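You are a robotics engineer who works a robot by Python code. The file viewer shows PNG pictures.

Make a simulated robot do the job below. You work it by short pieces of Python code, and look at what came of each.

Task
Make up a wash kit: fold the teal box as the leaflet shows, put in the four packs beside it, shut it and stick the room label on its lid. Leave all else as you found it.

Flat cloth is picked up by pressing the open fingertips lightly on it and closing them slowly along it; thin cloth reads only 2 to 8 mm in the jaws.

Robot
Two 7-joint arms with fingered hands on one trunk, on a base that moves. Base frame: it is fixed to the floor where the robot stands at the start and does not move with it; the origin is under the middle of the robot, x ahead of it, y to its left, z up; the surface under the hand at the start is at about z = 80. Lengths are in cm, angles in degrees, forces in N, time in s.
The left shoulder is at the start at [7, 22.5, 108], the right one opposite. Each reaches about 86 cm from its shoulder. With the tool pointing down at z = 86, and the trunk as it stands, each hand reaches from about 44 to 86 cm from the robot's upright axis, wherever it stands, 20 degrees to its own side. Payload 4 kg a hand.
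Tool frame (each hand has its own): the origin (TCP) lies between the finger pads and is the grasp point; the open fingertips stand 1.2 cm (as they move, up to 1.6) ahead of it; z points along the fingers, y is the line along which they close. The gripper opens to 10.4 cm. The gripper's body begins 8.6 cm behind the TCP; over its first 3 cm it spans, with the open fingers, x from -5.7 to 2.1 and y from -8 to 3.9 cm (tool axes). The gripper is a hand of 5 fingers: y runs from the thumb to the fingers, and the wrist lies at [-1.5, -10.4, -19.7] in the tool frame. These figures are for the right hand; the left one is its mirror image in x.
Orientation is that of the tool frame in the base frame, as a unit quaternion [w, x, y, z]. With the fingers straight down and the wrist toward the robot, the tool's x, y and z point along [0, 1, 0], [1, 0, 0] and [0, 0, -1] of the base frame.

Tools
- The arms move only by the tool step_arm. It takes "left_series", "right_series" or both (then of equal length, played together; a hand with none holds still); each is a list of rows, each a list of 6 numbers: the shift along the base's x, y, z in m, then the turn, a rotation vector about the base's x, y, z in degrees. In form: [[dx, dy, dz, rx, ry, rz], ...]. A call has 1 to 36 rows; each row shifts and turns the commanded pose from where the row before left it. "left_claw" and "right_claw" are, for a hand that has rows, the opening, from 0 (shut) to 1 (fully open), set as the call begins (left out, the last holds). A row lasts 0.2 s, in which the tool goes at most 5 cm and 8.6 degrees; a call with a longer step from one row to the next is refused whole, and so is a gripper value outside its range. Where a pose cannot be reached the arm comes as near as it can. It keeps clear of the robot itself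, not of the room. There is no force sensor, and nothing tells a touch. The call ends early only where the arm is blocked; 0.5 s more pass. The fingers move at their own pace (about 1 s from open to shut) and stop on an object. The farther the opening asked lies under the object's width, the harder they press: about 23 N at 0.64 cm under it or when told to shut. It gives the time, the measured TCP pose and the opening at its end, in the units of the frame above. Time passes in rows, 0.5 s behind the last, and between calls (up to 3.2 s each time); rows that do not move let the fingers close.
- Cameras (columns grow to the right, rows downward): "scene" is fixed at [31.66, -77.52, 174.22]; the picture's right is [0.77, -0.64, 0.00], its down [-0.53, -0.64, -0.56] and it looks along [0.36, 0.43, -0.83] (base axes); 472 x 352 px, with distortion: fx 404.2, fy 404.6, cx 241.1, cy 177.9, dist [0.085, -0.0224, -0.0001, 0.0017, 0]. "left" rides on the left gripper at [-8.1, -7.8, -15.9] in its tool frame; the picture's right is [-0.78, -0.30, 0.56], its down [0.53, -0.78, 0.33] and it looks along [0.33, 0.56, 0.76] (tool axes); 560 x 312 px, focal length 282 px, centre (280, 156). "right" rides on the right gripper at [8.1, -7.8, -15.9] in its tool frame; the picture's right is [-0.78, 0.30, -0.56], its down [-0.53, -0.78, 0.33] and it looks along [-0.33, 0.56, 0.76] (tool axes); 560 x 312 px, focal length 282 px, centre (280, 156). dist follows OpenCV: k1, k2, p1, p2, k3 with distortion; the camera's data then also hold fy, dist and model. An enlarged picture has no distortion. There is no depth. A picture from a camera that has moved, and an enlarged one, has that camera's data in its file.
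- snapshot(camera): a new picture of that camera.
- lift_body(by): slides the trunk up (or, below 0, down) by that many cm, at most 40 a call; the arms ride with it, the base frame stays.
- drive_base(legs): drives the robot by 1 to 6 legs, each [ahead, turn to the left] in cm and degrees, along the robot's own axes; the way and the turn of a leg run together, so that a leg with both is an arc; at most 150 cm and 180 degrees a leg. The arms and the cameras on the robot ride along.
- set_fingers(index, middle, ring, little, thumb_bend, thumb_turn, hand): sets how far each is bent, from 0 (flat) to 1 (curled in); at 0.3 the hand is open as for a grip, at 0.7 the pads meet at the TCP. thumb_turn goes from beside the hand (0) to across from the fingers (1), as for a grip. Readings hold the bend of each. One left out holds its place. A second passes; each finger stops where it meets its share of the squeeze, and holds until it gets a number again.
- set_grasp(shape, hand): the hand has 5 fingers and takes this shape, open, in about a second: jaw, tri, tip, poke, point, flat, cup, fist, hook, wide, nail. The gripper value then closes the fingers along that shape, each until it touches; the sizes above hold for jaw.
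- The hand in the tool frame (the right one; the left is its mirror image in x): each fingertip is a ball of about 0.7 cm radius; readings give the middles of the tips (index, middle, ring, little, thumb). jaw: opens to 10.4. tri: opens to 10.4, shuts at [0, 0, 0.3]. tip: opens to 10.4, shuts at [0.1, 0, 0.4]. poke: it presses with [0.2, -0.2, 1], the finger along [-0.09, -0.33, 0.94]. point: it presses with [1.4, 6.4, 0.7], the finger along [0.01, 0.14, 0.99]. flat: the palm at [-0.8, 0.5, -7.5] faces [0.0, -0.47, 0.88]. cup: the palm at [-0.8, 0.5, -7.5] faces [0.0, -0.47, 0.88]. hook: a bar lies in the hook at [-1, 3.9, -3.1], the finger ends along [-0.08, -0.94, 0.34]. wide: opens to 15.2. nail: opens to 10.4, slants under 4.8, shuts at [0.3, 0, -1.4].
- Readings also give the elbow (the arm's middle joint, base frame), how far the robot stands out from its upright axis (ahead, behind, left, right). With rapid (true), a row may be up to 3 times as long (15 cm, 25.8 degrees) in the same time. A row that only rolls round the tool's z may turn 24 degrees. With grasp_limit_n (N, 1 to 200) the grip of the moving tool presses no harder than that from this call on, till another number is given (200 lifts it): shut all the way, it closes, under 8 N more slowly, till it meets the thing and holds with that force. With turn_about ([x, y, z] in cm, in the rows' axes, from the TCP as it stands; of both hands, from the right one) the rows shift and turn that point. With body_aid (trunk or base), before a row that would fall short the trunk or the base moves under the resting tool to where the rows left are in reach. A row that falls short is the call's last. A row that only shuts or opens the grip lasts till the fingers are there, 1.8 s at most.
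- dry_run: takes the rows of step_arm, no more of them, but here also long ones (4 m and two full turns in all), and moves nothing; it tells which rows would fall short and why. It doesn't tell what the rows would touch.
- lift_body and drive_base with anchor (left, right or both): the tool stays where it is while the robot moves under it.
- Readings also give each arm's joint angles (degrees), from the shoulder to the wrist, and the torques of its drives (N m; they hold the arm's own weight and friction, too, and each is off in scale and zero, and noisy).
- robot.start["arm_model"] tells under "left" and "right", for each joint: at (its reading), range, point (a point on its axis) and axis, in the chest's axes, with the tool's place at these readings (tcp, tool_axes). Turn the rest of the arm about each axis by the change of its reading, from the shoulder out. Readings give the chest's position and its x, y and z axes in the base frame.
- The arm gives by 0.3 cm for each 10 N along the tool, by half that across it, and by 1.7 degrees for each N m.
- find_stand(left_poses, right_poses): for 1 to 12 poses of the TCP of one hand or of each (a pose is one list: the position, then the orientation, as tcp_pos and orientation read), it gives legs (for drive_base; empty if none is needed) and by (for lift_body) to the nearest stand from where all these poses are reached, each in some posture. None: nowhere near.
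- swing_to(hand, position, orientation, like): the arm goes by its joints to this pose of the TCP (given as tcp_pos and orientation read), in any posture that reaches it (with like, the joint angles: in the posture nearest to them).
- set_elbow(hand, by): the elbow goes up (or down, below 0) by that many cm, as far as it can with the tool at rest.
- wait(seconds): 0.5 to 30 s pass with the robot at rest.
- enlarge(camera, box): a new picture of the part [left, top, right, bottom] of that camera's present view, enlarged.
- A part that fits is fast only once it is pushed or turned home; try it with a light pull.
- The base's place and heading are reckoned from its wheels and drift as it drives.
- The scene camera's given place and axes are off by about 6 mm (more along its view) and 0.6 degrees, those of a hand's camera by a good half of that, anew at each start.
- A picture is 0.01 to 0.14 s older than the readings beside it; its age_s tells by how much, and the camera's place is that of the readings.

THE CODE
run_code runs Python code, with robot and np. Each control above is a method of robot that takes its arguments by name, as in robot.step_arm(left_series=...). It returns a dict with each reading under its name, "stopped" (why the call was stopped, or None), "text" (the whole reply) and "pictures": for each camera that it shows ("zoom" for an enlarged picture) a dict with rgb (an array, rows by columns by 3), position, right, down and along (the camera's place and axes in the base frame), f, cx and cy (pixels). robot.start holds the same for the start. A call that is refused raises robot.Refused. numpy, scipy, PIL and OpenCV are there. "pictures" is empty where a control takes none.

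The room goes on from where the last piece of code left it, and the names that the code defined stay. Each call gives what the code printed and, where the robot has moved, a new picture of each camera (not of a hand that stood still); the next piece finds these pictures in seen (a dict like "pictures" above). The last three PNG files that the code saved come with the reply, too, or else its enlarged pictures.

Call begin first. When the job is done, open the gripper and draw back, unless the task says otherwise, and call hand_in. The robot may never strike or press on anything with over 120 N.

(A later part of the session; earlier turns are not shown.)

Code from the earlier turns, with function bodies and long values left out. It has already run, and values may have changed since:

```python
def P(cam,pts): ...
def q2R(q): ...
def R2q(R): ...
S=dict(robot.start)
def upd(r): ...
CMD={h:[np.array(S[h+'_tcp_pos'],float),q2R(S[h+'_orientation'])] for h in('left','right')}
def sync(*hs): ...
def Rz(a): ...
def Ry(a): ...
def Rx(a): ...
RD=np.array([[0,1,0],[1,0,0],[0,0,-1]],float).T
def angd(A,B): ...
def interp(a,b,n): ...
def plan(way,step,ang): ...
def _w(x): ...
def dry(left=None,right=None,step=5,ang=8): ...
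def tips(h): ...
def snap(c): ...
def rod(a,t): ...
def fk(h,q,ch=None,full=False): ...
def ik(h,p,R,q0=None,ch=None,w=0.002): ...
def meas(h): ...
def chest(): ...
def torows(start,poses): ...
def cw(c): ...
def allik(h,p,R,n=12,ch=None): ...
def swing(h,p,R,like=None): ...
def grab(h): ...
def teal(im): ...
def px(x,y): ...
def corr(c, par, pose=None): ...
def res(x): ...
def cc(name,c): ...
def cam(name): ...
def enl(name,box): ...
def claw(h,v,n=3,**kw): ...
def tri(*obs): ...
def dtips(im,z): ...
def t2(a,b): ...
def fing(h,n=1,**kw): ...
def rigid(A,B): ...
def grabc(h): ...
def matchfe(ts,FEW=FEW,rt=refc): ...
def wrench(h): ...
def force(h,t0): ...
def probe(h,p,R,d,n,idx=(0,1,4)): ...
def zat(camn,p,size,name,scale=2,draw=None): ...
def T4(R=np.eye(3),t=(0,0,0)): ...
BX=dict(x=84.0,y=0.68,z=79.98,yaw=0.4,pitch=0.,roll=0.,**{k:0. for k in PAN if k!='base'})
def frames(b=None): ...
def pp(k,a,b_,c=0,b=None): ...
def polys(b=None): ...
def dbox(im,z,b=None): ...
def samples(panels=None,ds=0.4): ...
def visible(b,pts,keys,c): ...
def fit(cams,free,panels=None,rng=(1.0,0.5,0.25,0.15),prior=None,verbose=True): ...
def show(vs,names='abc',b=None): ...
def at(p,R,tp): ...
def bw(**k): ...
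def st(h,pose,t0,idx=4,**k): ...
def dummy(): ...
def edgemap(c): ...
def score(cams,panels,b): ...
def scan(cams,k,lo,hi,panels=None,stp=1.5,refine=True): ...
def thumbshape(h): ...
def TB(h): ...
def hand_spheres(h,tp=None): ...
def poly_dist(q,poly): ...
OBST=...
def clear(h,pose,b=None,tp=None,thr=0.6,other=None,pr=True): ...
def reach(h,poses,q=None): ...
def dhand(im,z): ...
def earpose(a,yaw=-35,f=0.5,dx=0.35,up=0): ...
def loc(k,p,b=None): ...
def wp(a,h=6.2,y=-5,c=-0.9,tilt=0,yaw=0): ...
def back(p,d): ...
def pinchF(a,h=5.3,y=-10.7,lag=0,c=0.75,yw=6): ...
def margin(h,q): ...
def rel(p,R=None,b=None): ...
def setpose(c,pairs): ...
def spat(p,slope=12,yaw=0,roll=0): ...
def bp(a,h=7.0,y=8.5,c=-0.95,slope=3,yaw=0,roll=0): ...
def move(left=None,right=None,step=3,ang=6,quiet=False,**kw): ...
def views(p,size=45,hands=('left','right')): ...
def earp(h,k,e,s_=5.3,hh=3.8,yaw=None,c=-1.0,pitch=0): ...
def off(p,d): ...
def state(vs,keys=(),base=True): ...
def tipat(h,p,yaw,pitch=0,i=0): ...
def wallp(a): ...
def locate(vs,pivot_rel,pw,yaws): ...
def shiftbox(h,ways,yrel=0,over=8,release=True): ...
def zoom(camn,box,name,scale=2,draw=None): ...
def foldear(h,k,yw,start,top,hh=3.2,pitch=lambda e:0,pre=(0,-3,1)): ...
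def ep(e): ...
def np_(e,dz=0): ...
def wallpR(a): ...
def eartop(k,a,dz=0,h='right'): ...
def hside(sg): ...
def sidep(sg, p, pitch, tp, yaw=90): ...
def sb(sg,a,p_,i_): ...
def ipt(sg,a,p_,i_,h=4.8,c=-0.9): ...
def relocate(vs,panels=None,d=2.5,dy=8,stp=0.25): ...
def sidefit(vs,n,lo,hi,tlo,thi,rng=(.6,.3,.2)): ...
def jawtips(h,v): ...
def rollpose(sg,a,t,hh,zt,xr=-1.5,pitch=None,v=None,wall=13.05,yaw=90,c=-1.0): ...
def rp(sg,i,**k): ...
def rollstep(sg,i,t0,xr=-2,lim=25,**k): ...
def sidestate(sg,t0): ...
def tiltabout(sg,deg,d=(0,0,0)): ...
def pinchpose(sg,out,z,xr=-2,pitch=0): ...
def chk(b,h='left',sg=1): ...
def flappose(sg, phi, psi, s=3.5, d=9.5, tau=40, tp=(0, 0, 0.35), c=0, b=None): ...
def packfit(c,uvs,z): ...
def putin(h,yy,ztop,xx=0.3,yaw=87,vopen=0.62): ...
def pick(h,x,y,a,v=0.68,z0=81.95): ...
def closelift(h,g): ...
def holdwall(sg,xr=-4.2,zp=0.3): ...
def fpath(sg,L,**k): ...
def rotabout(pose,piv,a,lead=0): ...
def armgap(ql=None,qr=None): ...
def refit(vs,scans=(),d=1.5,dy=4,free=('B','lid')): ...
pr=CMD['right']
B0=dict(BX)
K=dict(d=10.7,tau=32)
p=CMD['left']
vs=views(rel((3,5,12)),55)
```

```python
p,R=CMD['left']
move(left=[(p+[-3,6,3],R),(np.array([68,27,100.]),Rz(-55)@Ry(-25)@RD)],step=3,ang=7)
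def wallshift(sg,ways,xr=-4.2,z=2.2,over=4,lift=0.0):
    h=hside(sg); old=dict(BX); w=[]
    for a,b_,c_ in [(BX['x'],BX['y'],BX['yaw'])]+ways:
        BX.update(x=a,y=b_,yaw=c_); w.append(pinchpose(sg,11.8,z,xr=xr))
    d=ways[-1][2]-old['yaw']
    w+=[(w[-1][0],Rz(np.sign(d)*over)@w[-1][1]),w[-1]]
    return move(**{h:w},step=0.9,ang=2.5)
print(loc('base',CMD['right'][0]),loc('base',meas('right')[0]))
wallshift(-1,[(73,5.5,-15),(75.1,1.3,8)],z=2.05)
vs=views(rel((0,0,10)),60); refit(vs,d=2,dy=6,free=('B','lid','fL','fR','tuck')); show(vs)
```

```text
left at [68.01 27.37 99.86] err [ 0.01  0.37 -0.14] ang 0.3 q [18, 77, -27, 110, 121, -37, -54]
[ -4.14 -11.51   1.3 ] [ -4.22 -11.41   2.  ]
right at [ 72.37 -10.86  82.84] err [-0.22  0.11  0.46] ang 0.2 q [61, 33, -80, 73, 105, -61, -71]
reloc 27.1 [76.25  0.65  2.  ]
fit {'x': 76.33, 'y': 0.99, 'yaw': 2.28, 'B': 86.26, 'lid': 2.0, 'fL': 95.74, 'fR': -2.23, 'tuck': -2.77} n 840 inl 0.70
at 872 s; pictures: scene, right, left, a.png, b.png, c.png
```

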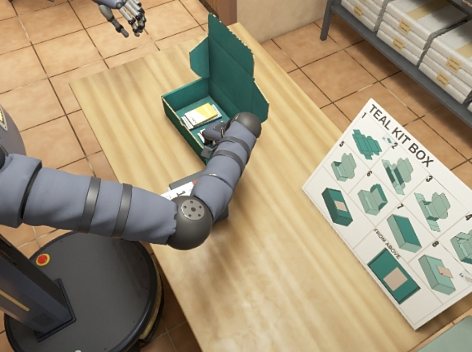

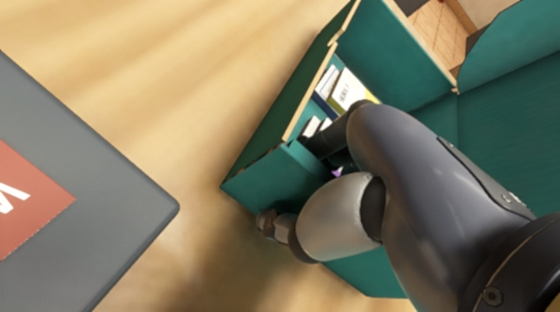

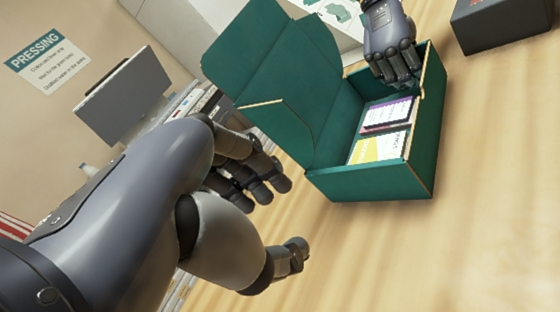

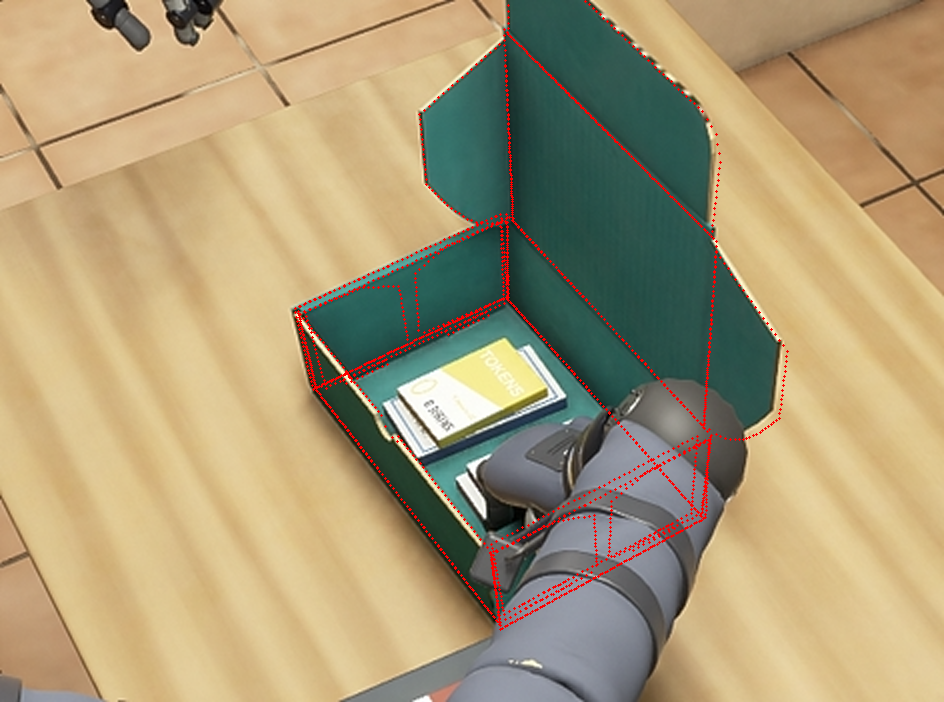

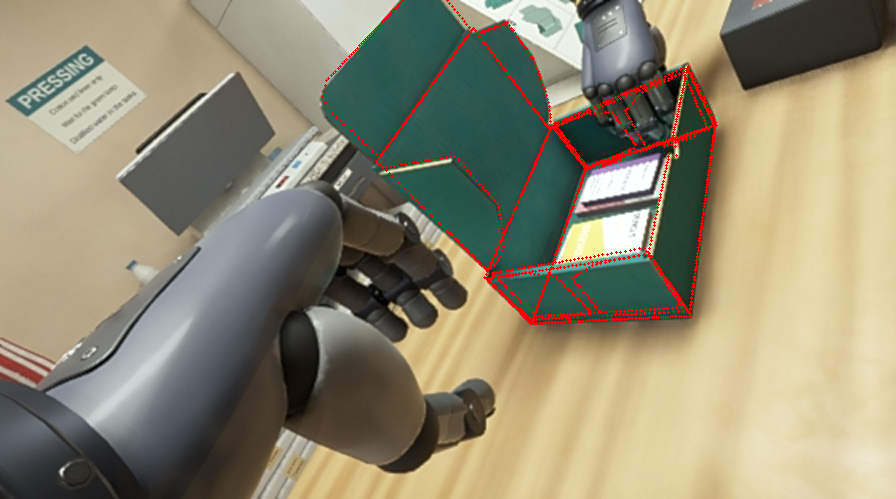

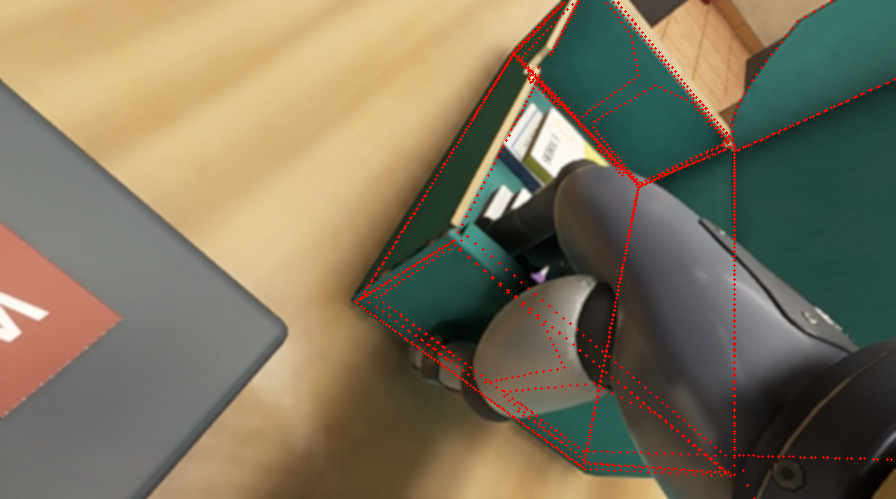

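```python
p,R=CMD['right']; R2=Rz(-4)@R
move(right=(p+[0,0,-0.6],R2),step=0.3,ang=2,quiet=True)
claw('right',0.25,n=4)
p,R=CMD['right']; move(right=[(p+[0,0,9],R),(p+[-1,-6,14],R)],step=1.8,quiet=True)
pre=flappose(-1,0,8,s=11,d=13,tau=28); reach('right',[pre]); clear('right',pre,thr=2)
claw('right',0.35,n=1)
move(right=[(pre[0]+[-5,0,0],Rz(-10)@pre[1]),pre],step=3,ang=6)
vs=views(rel((3,-2,12)),55); refit(vs,free=('B','lid','fL','fR','tuck')); show(vs)
g=pinchpose(1,11.8,1.9,xr=-4.8); clear('left',g,tp=jawtips('left',0.25),thr=0.8); clear('left',pinchpose(1,11.8,9,xr=-5.2),tp=jawtips('left',0.25),thr=0.8)
```

```text
ik [ 45.  47. -43.  78. 102. -37.  26.] e 0.0 a 0.0 elbow [ 44. -46. 108.]

right at [ 85.39 -20.76 100.97] err [-0.32  0.25  0.25] ang 0.2 q [63, 55, -74, 80, 128, -24, 16]
reloc 39.5 [76.33  0.69  1.48]
fit {'x': 76.35, 'y': 0.87, 'yaw': 1.64, 'B': 87.81, 'lid': -0.77, 'fL': 94.73, 'fR': -1.08, 'tuck': 0.63} n 1054 inl 0.70
indT/packs:-0.8 midT/packs:-0.8 rinT/packs:-0.6 mid3/packs:-0.5 ind3/packs:-0.4 rin3/packs:-0.1 mid2/packs:-0.0 ind2/packs:0.2 rin2/packs:0.4 litT/packs:0.6
at 883 s; pictures: scene, right, a.png, b.png, c.png
```

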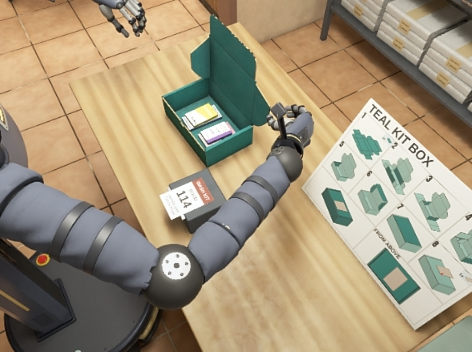

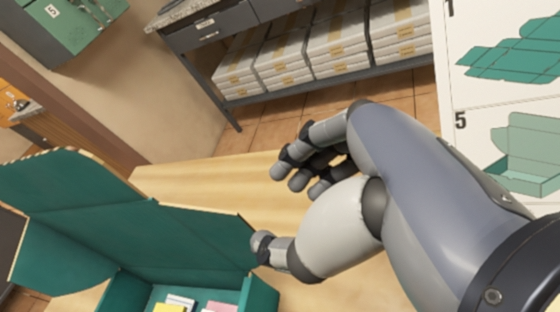

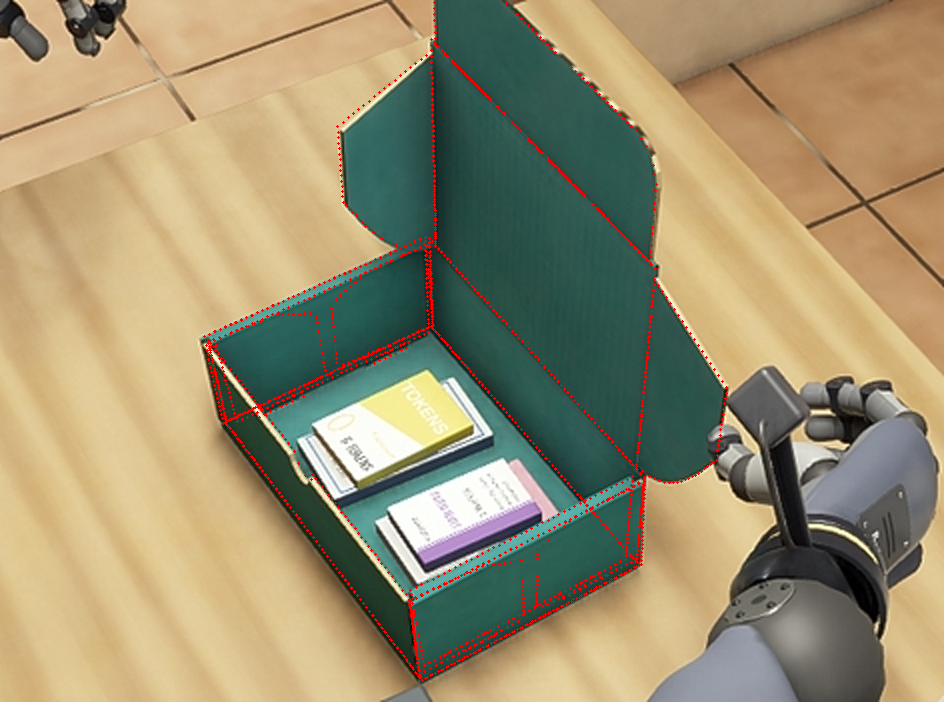

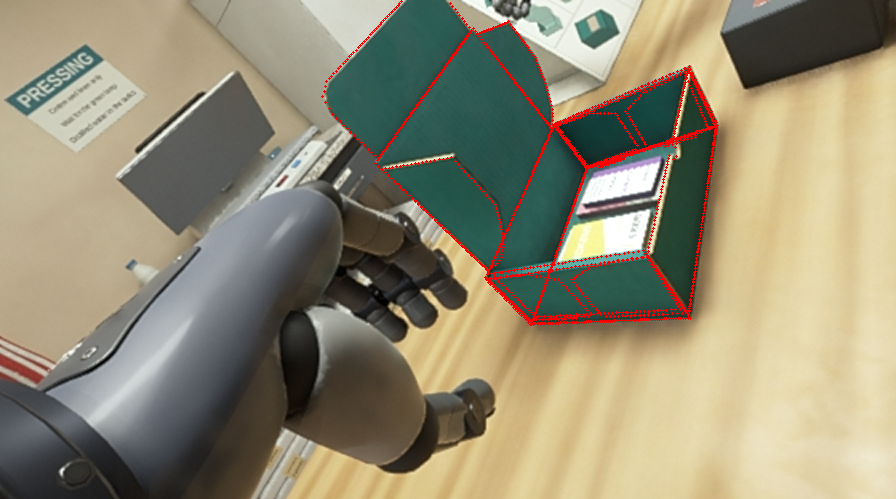

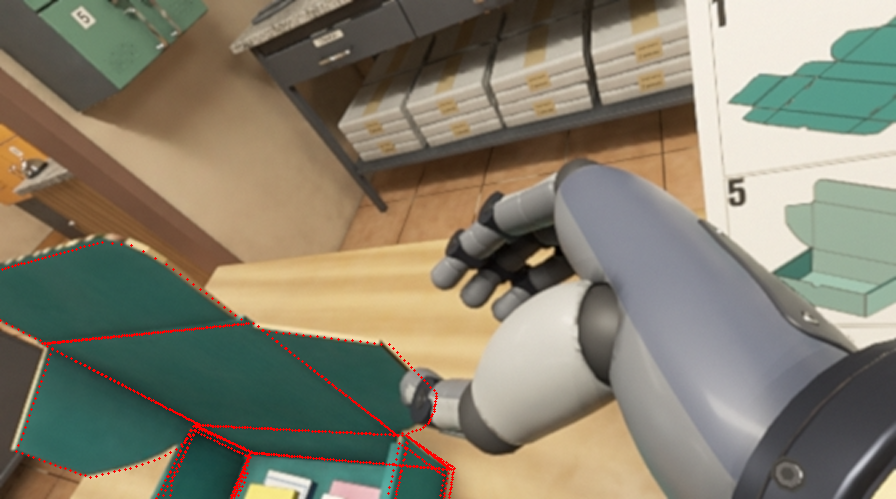

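```python
OBST.pop('packs',None)
def holdwall(sg,xr=-4.2,zp=1.0,pitch=-4):
    h=hside(sg); claw(h,0.25,n=1)
    g=pinchpose(sg,11.7,2.0,xr=xr,pitch=pitch); clear(h,g,tp=jawtips(h,0.25),thr=0.4)
    ok=move(**{h:[pinchpose(sg,12.5,13,xr=xr-1.5,pitch=pitch),pinchpose(sg,11.7,8,xr=xr,pitch=pitch)]},step=3,ang=6,quiet=True)
    if not ok: return False
    e=meas(h)[0]-CMD[h][0]; e[2]=0
    move(**{h:(g[0]-e,g[1])},step=1.5,quiet=True); t0=wrench(h)[1]
    claw(h,0,n=5,grasp_limit_n=18); print(S[h+'_grip_width'])
    g=pinchpose(sg,11.7,zp,xr=xr,pitch=pitch); st(h,(g[0]-e,g[1]),t0,step=0.4); return True
ok=holdwall(1,xr=-4.8,zp=1.1)
vs=views(rel((3,-2,12)),55); refit(vs,free=('B','lid','fL','fR','tuck')); B0=dict(BX)
K=dict(d=10.3,tau=27)
g=fpath(-1,[(0,4)],**K)[0]
move(right=[back(g,5),g],step=1.2,ang=4)
claw('right',0,n=5,grasp_limit_n=18)
print(np.array([loc('fR',t) for t in tips('right')]))
vs=views(rel((3,-2,12)),55); show(vs)
```

```text
0.13
err [0.05 0.08 0.69] tip [71.31 13.35 81.77] F [-2.3  1.2 12.7]
reloc 32.5 [76.65  0.87  4.04]
fit {'x': 76.77, 'y': 1.2, 'yaw': 4.01, 'B': 87.0, 'lid': 0.27, 'fL': 97.86, 'fR': 1.56, 'tuck': 0.44} n 746 inl 0.75
right at [ 85.99 -13.18  98.45] err [-0.32 -0.05  0.43] ang 0.4 q [63, 44, -76, 74, 128, -24, 14]
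[[ 3.42 11.22 -0.38]
 [ 4.12  9.69 -0.31]
 [ 5.17  8.5  -0.54]
 [ 6.91  7.76 -0.02]
 [ 3.77 10.86  0.91]]
at 897 s; pictures: scene, right, left, a.png, b.png, c.png
```

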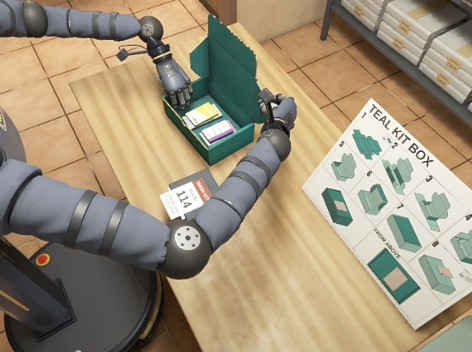

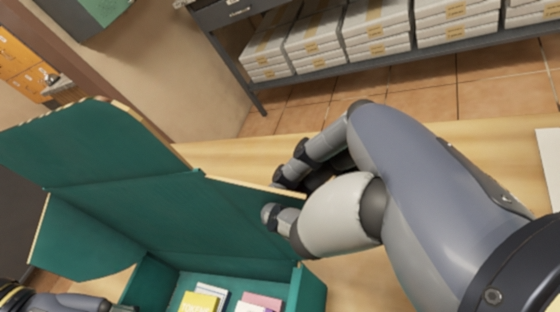

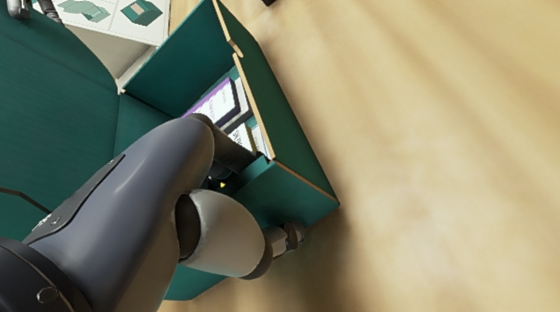

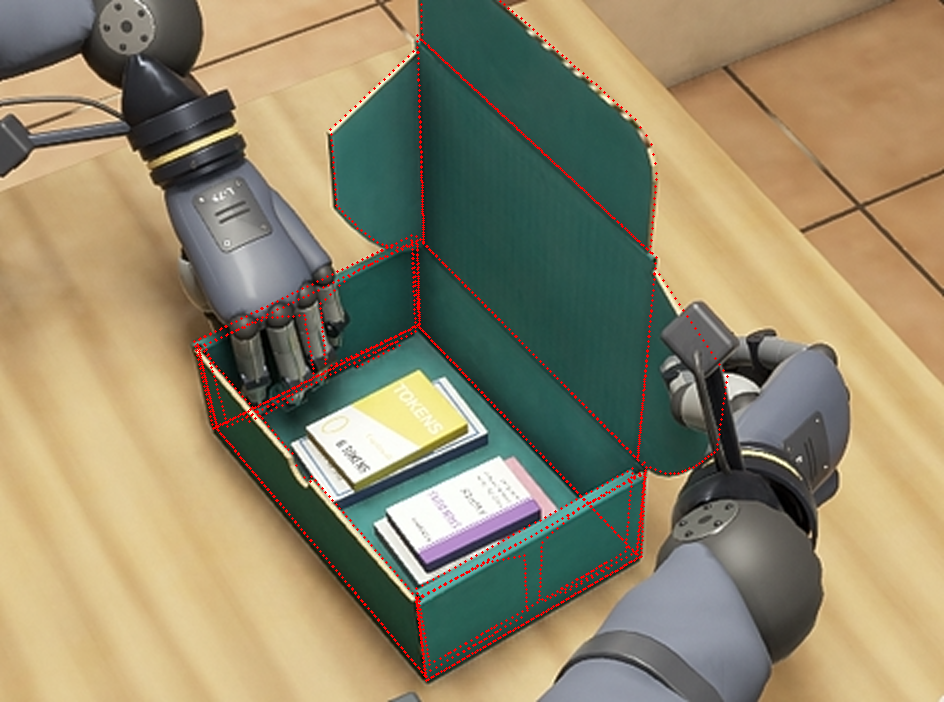

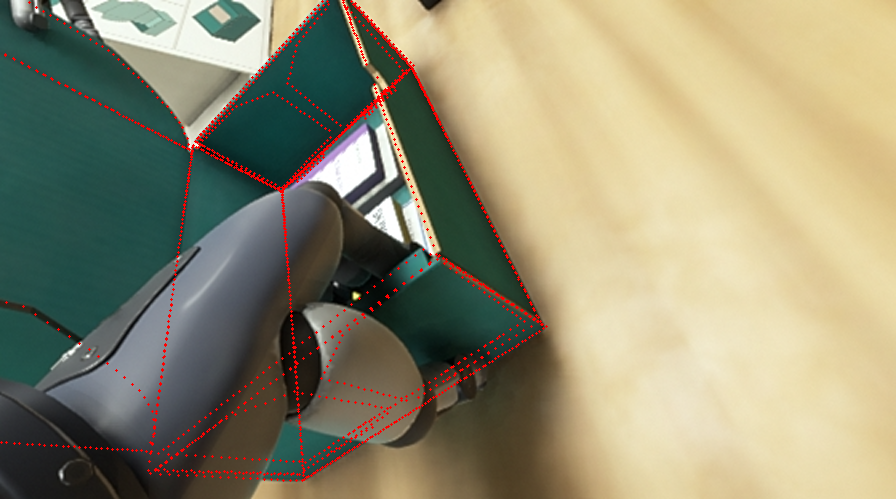

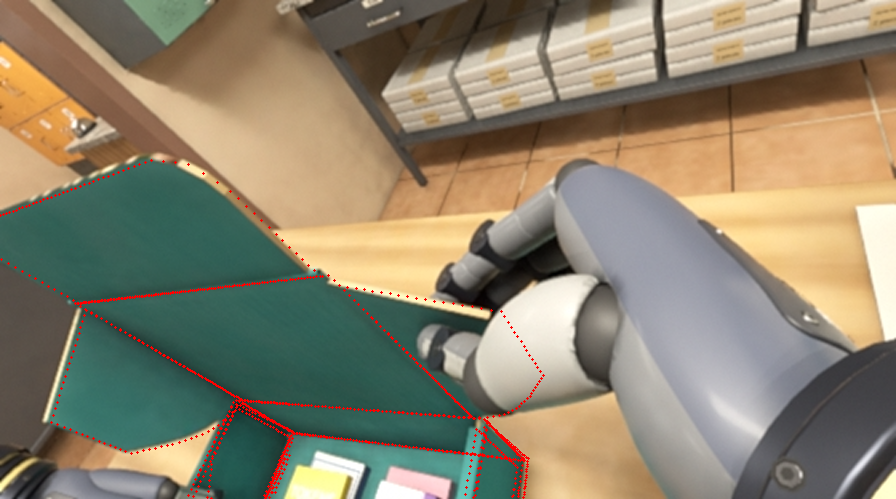

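```python
def forearm(h):
    p,R,J,AX=fk(h,S[h+'_joint angles'],None,True); w=p+R@np.array([-1.5 if h=='right' else 1.5,-10.4,-19.7])
    pts=np.array([J[3]+(w-J[3])*t for t in np.linspace(0,1,20)])
    d=np.linalg.norm(np.maximum(0,np.maximum(np.array([52,-28.5,79])-pts,pts-np.array([67,-15.3,87.3]))),axis=1).min()
    print('elbow',np.round(J[3]),'wrist',np.round(w),'axis-to-dispenser %.1f'%d); return d
for L in ([(5,13),(12,24),(22,35),(33,46)],[(45,58),(58,70)],[(70,81),(82,92)],[(95,103)]):
    ok=move(right=fpath(-1,L,**K),step=0.8,ang=3.5)
    if forearm('right')<8 or not ok: break
vs=views(rel((3,-2,12)),55); refit(vs,[('lid',-12,12,['lid','tuck']),('fR',30,115,None)],free=('B','lid','fR')); show(vs); print(armgap())
```

```text
right at [ 83.88 -12.65  98.48] err [-0.24 -0.05  0.36] ang 0.2 q [28, 30, -37, 106, 3, -54, 114]
elbow [ 41. -38.  99.] wrist [ 64. -19. 107.] axis-to-dispenser 14.9
right at [ 82.63 -11.55  98.61] err [-0.24 -0.09  0.43] ang 0.6 q [26, 14, -38, 106, -27, -78, 126]
elbow [ 41. -29.  95.] wrist [ 62.  -9. 107.] axis-to-dispenser 12.0
right at [81.94 -9.86 98.59] err [-0.3   0.12  0.39] ang 0.3 q [32, 1, -44, 93, -44, -98, 138]
elbow [ 44. -22.  96.] wrist [ 64.  -0. 107.] axis-to-dispenser 11.4
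right at [81.86 -9.06 98.67] err [-0.3   0.06  0.47] ang 0.5 q [37, -4, -48, 82, -46, -108, 147]
elbow [ 47. -19.  98.] wrist [ 66.   4. 107.] axis-to-dispenser 12.1
reloc 21.1 [76.32  0.75  4.01]
scan lid 1.5 32.2/9.0 
scan fR 103.5 44.1/16.0 
fit {'x': 76.73, 'y': 0.91, 'yaw': 3.49, 'B': 88.68, 'lid': -1.0, 'fR': 105.45} n 642 inl 0.73
21.757197647944526
at 907 s; pictures: scene, right, a.png, b.png, c.png
```

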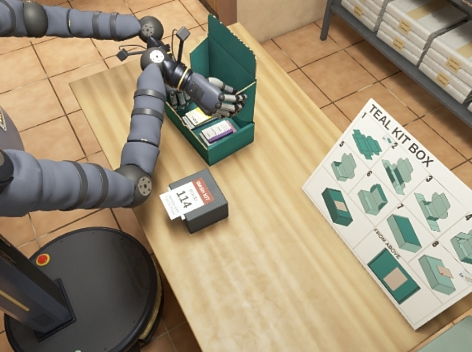

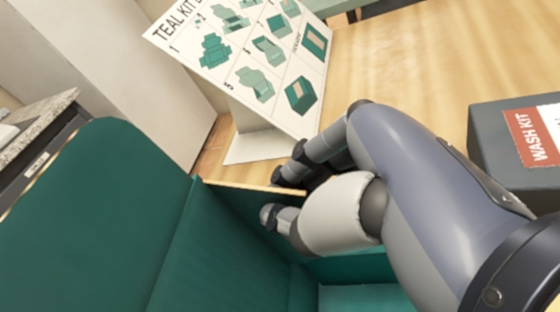

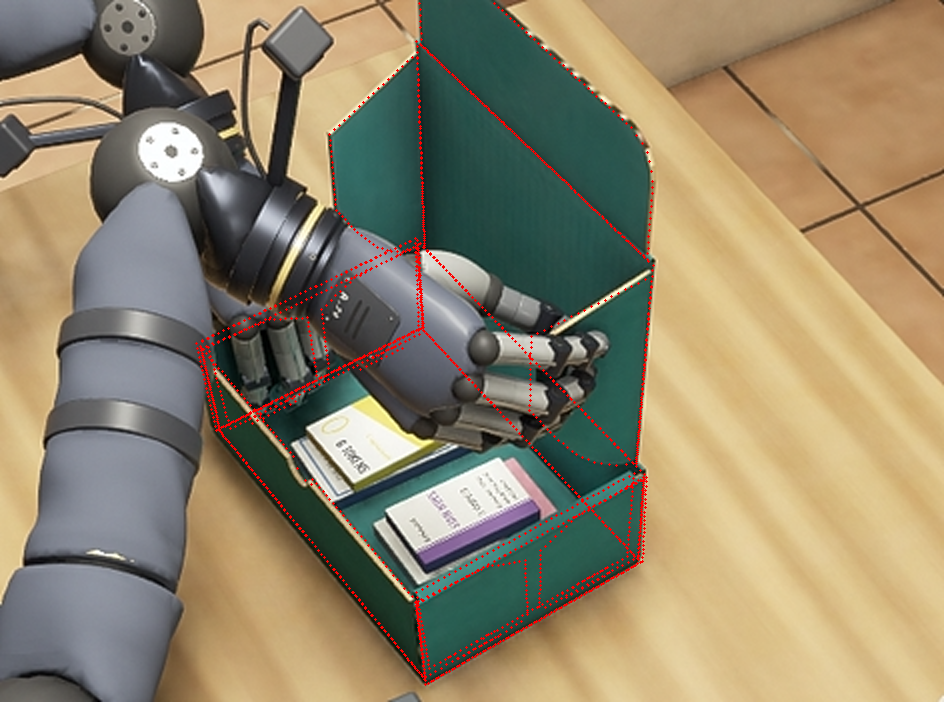

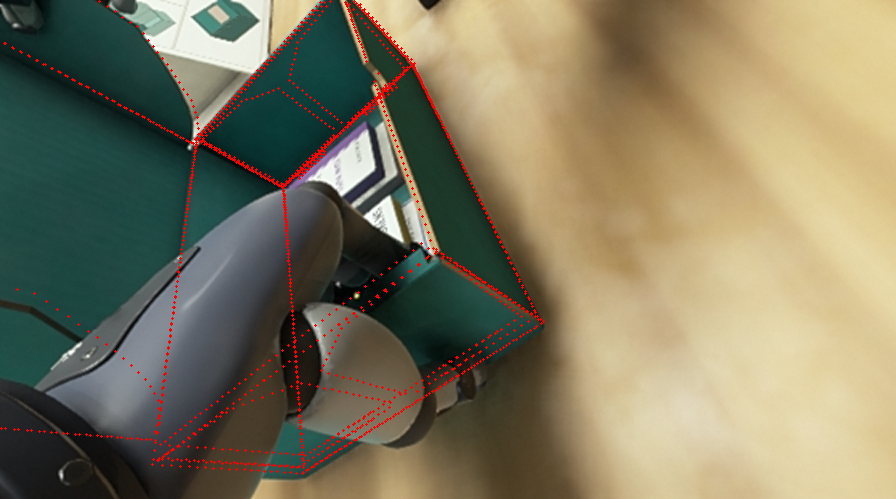

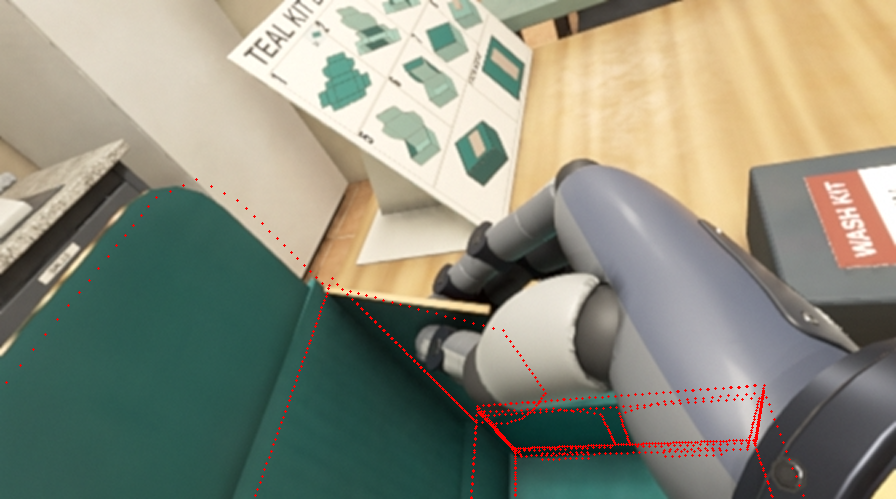

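```python
BX['fR']=99
piv=pp('fR',0,10,0); piv[2]=0
pl,Rl=CMD['left']; base_l=(np.array([pl[0],pl[1],meas('left')[0][2]+0.05]),Rl)
def rotbox(a,**k):
    b=dict(BX); c_=piv+Rz(a)@(np.array([BX['x'],BX['y'],0])-piv); b.update(x=c_[0],y=c_[1],yaw=BX['yaw']+a,**k); return b
p=rotabout(base_l,piv,29,3); q,e,_=ik('left',*p); print(np.round(q),e,armgap(q))
b=rotbox(29,fR=128); r_=clear('right',CMD['right'],b,other=p,thr=1.5,pr=False); print({k:v for k,v in r_.items() if k[1]!='fR'})
print(rel((-7.75,-12.2,0),None,b))
move(left=base_l,step=0.4,quiet=True)
move(left=[rotabout(base_l,piv,a,min(a*0.6,3)) for a in (3,6,9,12,15,18,21,24)],step=0.7,ang=3)
BX.update(rotbox(23,fR=120)); print(armgap())
vs=views(rel((3,-2,12)),55); refit(vs,[('lid',-12,12,['lid','tuck']),('fR',105,135,None)],free=('B','lid','fR')); show(vs)
```

```text
[ 26.  32. -55. 111.  39. -57.   1.] 0.000244851116391418 13.509759904559541
{('th3', 'lid'): 1.1, ('th2', 'lid'): 1.1, ('thT', 'lid'): 1.2}
[ 72.76 -19.17  79.98]
left at [63.95  4.78 82.09] err [ 0.13  0.3  -0.03] ang 0.3 q [31, 36, -57, 108, 50, -53, -7]
14.325145051837469
reloc 27.2 [73.02 -3.55 28.09]
scan lid -1.5 28.8/9.5 
scan fR 129.0 43.3/20.7 
fit {'x': 73.17, 'y': -3.27, 'yaw': 27.84, 'B': 86.61, 'lid': 1.81, 'fR': 123.04} n 564 inl 0.71
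at 911 s; pictures: scene, left, a.png, b.png, c.png
```

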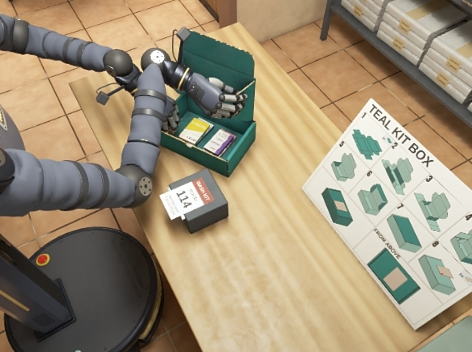

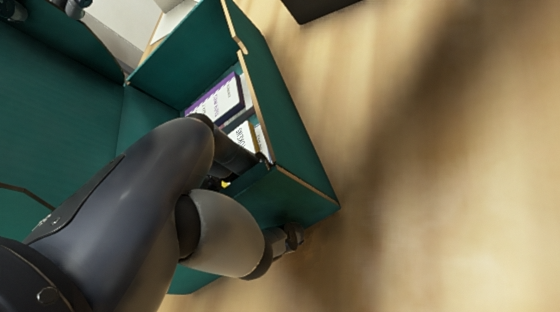

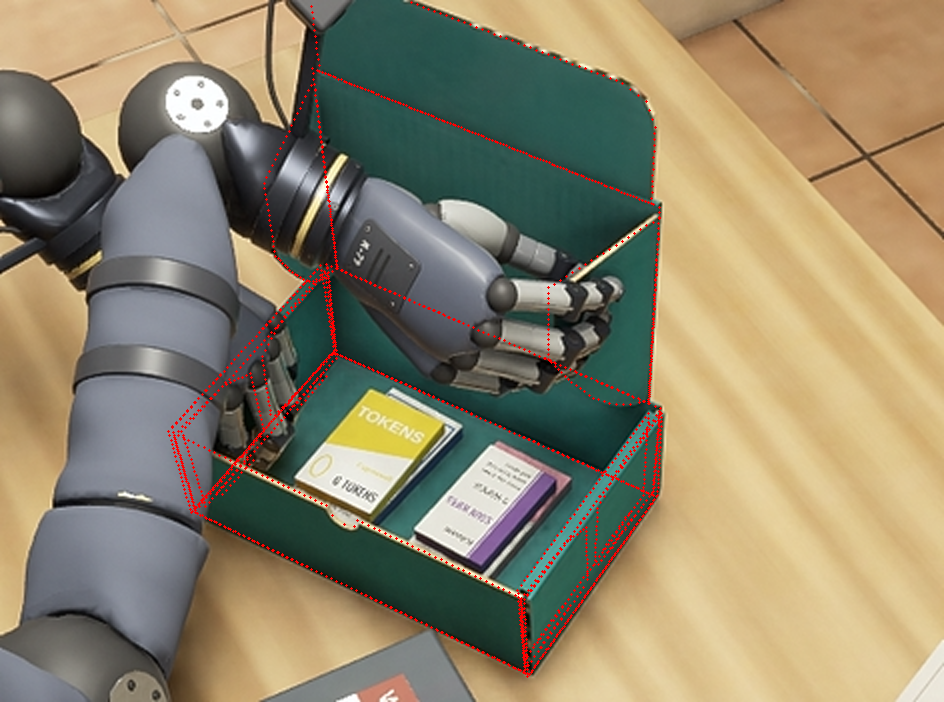

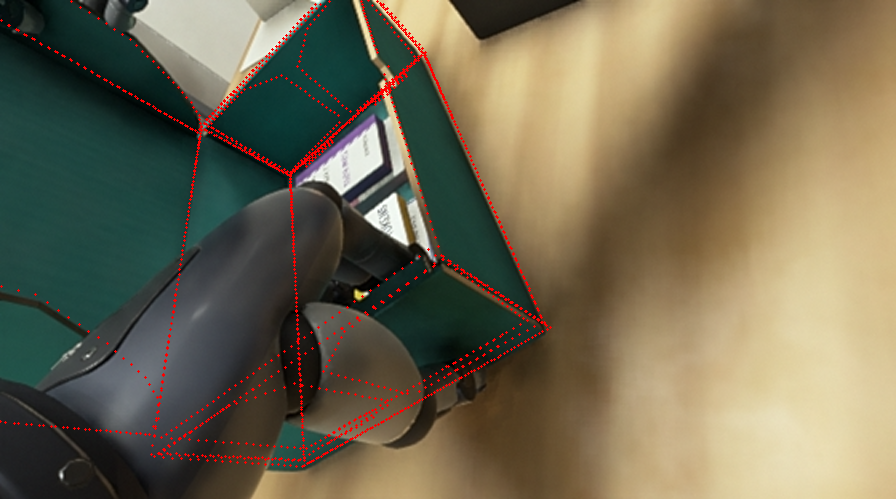

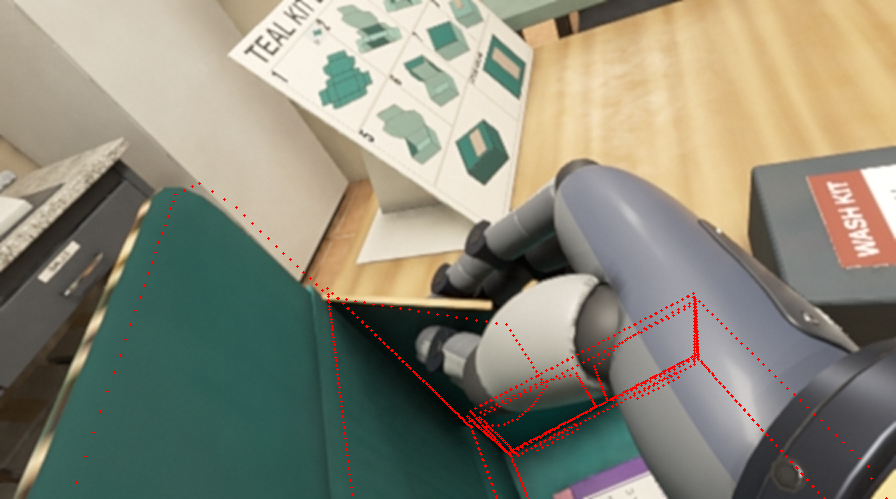

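```python
p=rotabout(base_l,piv,32,3); q,e,_=ik('left',*p); pr=fpath(-1,[(98,106)],**K); qr,e2,_=ik('right',*pr[0]); print(np.round(qr),armgap(q,qr))
claw('right',0,n=2,grasp_limit_n=24)
move(left=[rotabout(base_l,piv,a,3) for a in (27,30,32)],step=0.6,ang=3)
move(right=pr,step=0.3,ang=2)
BX.update(rotbox(8,fR=128)); print(armgap())
vs=views(rel((3,-2,12)),55); refit(vs,[('lid',-12,12,['lid','tuck']),('fR',115,140,None)],free=('B','lid','fR')); show(vs)
```

```text
[  32.  -13.  -36.   78.  -60. -101.  142.] 12.511751597822494
left at [62.15  1.46 82.2 ] err [0.09 0.16 0.08] ang 0.5 q [27, 32, -57, 112, 34, -58, 8]
right at [81.86 -8.82 98.53] err [-0.31  0.08  0.33] ang 0.4 q [40, -4, -51, 79, -43, -112, 150]
13.313769315691
reloc 26.2 [72.26 -5.52 36.64]
scan lid 1.5 33.9/14.1 
scan fR 133.0 40.8/20.5 
fit {'x': 72.31, 'y': -5.16, 'yaw': 36.62, 'B': 83.43, 'lid': 6.19, 'fR': 130.89} n 597 inl 0.75
at 916 s; pictures: scene, left, a.png, b.png, c.png
```

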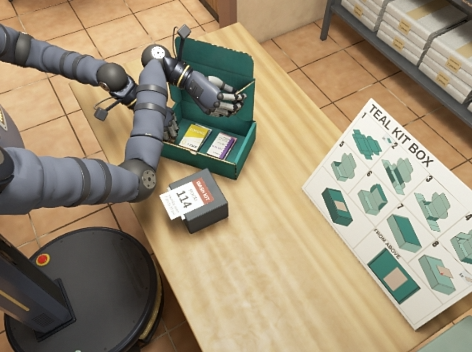

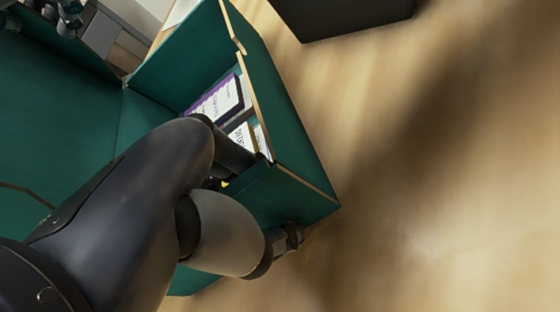

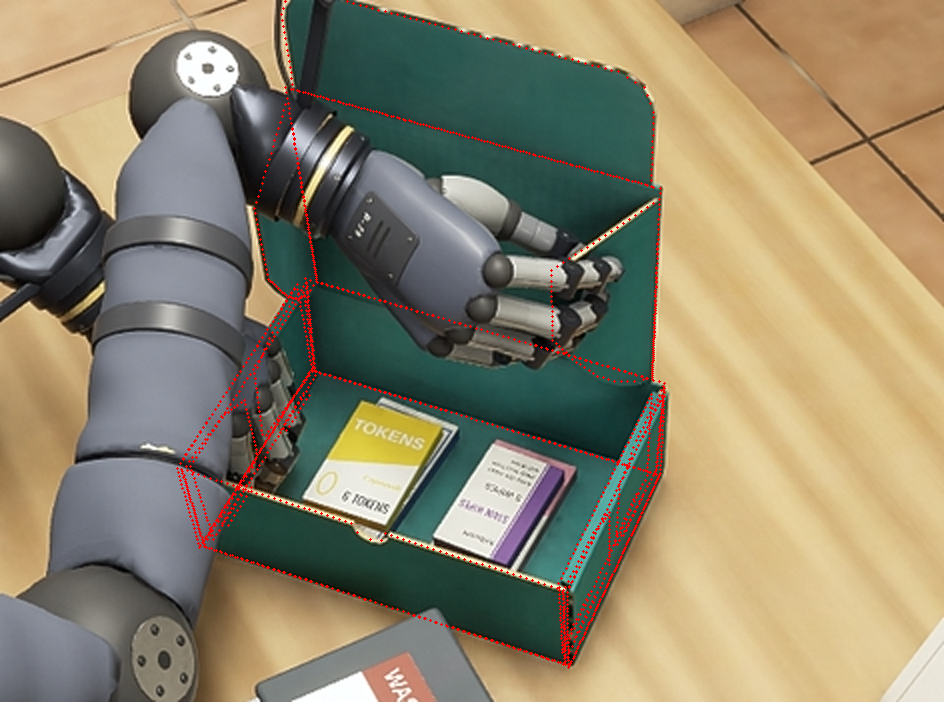

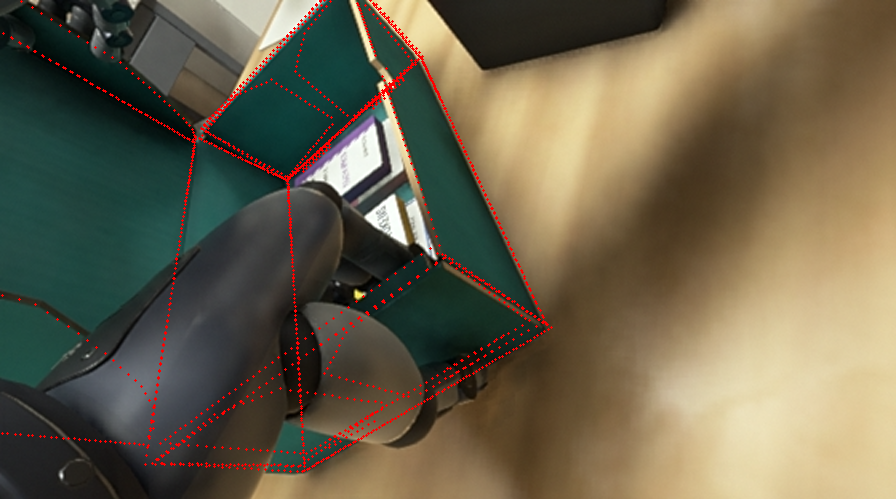

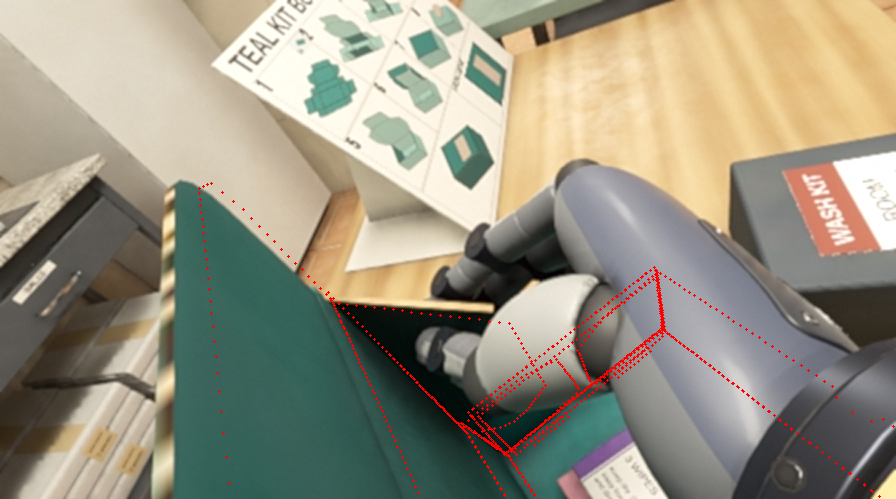

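```python
pl=CMD['left']; move(left=(pl[0]+[0,0,-0.6],pl[1]),step=0.3,quiet=True)
claw('right',0,n=1,grasp_limit_n=8)
move(right=fpath(-1,[(88,93),(77,79),(66,67),(60,61)],**K),step=0.8,ang=3.5); forearm('right')
claw('right',0.3,n=4)
p=CMD['right']; move(right=back(p,6),step=1.5); forearm('right')
BX.update(B=88,lid=-1)
vs=views(rel((3,-2,12)),55); refit(vs,[('lid',-12,12,['lid','tuck']),('fR',75,115,None)],free=('B','lid','fR','fL')); show(vs)
```

```text
right at [ 82.61 -11.34  98.73] err [-0.21  0.06  0.55] ang 0.4 q [34, 27, -50, 108, -13, -74, 134]
elbow [ 44. -36.  99.] wrist [ 62. -13. 107.] axis-to-dispenser 14.6
right at [ 78.22 -14.32 101.44] err [-0.25 -0.01  0.32] ang 0.6 q [31, 34, -47, 121, -10, -80, 134]
elbow [ 42. -40. 100.] wrist [ 58. -15. 110.] axis-to-dispenser 17.3
reloc 20.2 [72.31 -5.46 37.42]
scan lid 0.0 32.8/12.3 
scan fR 96.0 41.4/30.7 
fit {'x': 72.42, 'y': -5.09, 'yaw': 37.23, 'B': 84.25, 'lid': 4.84, 'fR': 93.24, 'fL': 98.57} n 549 inl 0.68
at 924 s; pictures: scene, right, a.png, b.png, c.png
```

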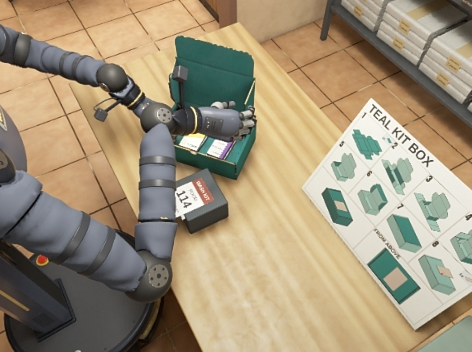

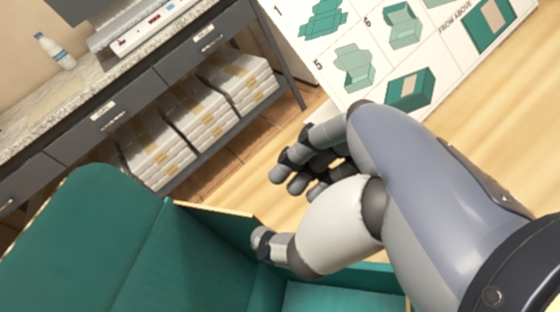

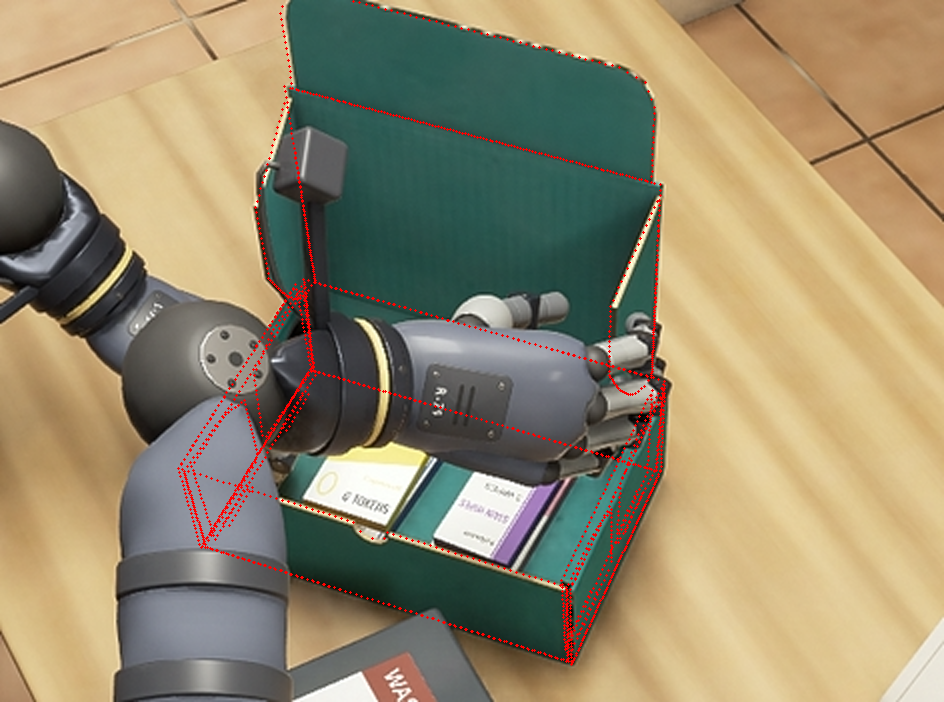

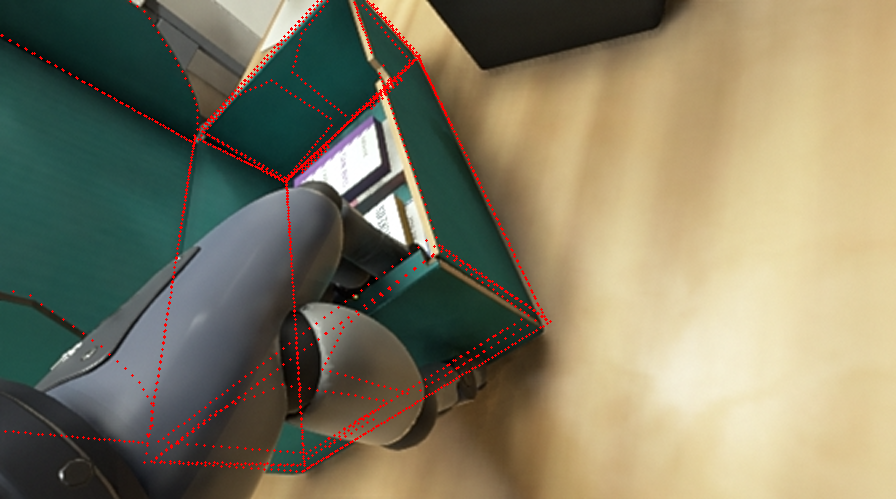

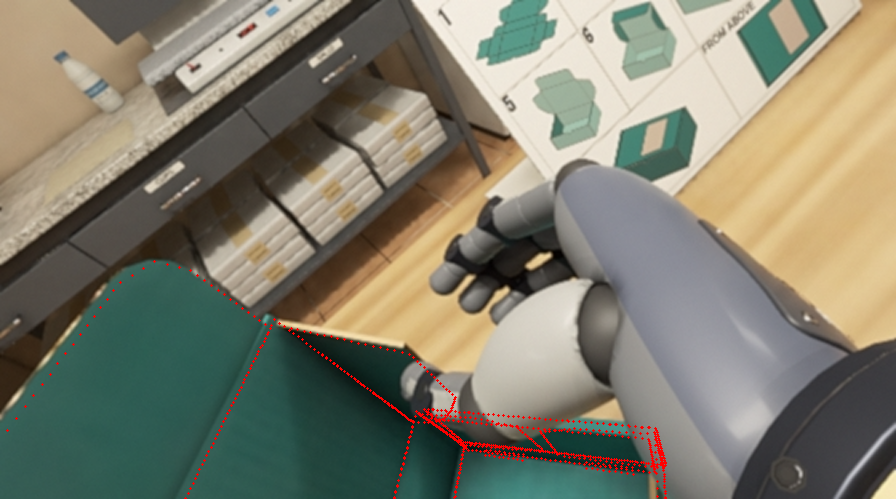

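```python
p,R=CMD['right']
move(right=[(p+[-3,-5,2],R),(np.array([72,-24,104.]),Rz(25)@Ry(-35)@RD)],step=3,ang=7); forearm('right')
def wallshift(sg,ways,xr=-4.2,z=2.2,over=4,pitch=-4):
    h=hside(sg); old=dict(BX); w=[]
    for a,b_,c_ in [(BX['x'],BX['y'],BX['yaw'])]+ways:
        BX.update(x=a,y=b_,yaw=c_); w.append(pinchpose(sg,11.7,z,xr=xr,pitch=pitch))
    d=ways[-1][2]-old['yaw']
    w+=[(w[-1][0],Rz(np.sign(d)*over)@w[-1][1]),w[-1]]
    return move(**{h:w},step=0.9,ang=2.5)
print(loc('base',CMD['left'][0]),loc('base',meas('left')[0]))
wallshift(1,[(73.2,-0.5,22),(74,3.5,0)],xr=-4.8,z=1.75,over=7)
BX.update(B=87.5,lid=0)
vs=views(rel((0,0,10)),60); refit(vs,d=2,dy=7,free=('B','lid','fL','fR','tuck')); show(vs)
```

```text
right at [ 71.8  -23.85 104.6 ] err [-0.2   0.15  0.6 ] ang 0.5 q [44, 80, -59, 128, 14, -24, 66]
elbow [ 32. -55. 119.] wrist [ 54. -34. 115.] axis-to-dispenser 27.8
[-4.38 11.36  1.54] [-4.17 11.44  2.08]
left at [69.36 15.44 82.04] err [ 0.16  0.22 -0.04] ang 0.3 q [43, 42, -57, 84, 95, -64, -67]
reloc 22.8 [74.25  4.2   3.4 ]
fit {'x': 74.31, 'y': 4.58, 'yaw': 3.07, 'B': 87.46, 'lid': -0.96, 'fL': 97.59, 'fR': 93.02, 'tuck': 3.34} n 738 inl 0.74
at 934 s; pictures: scene, right, left, a.png, b.png, c.png
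```

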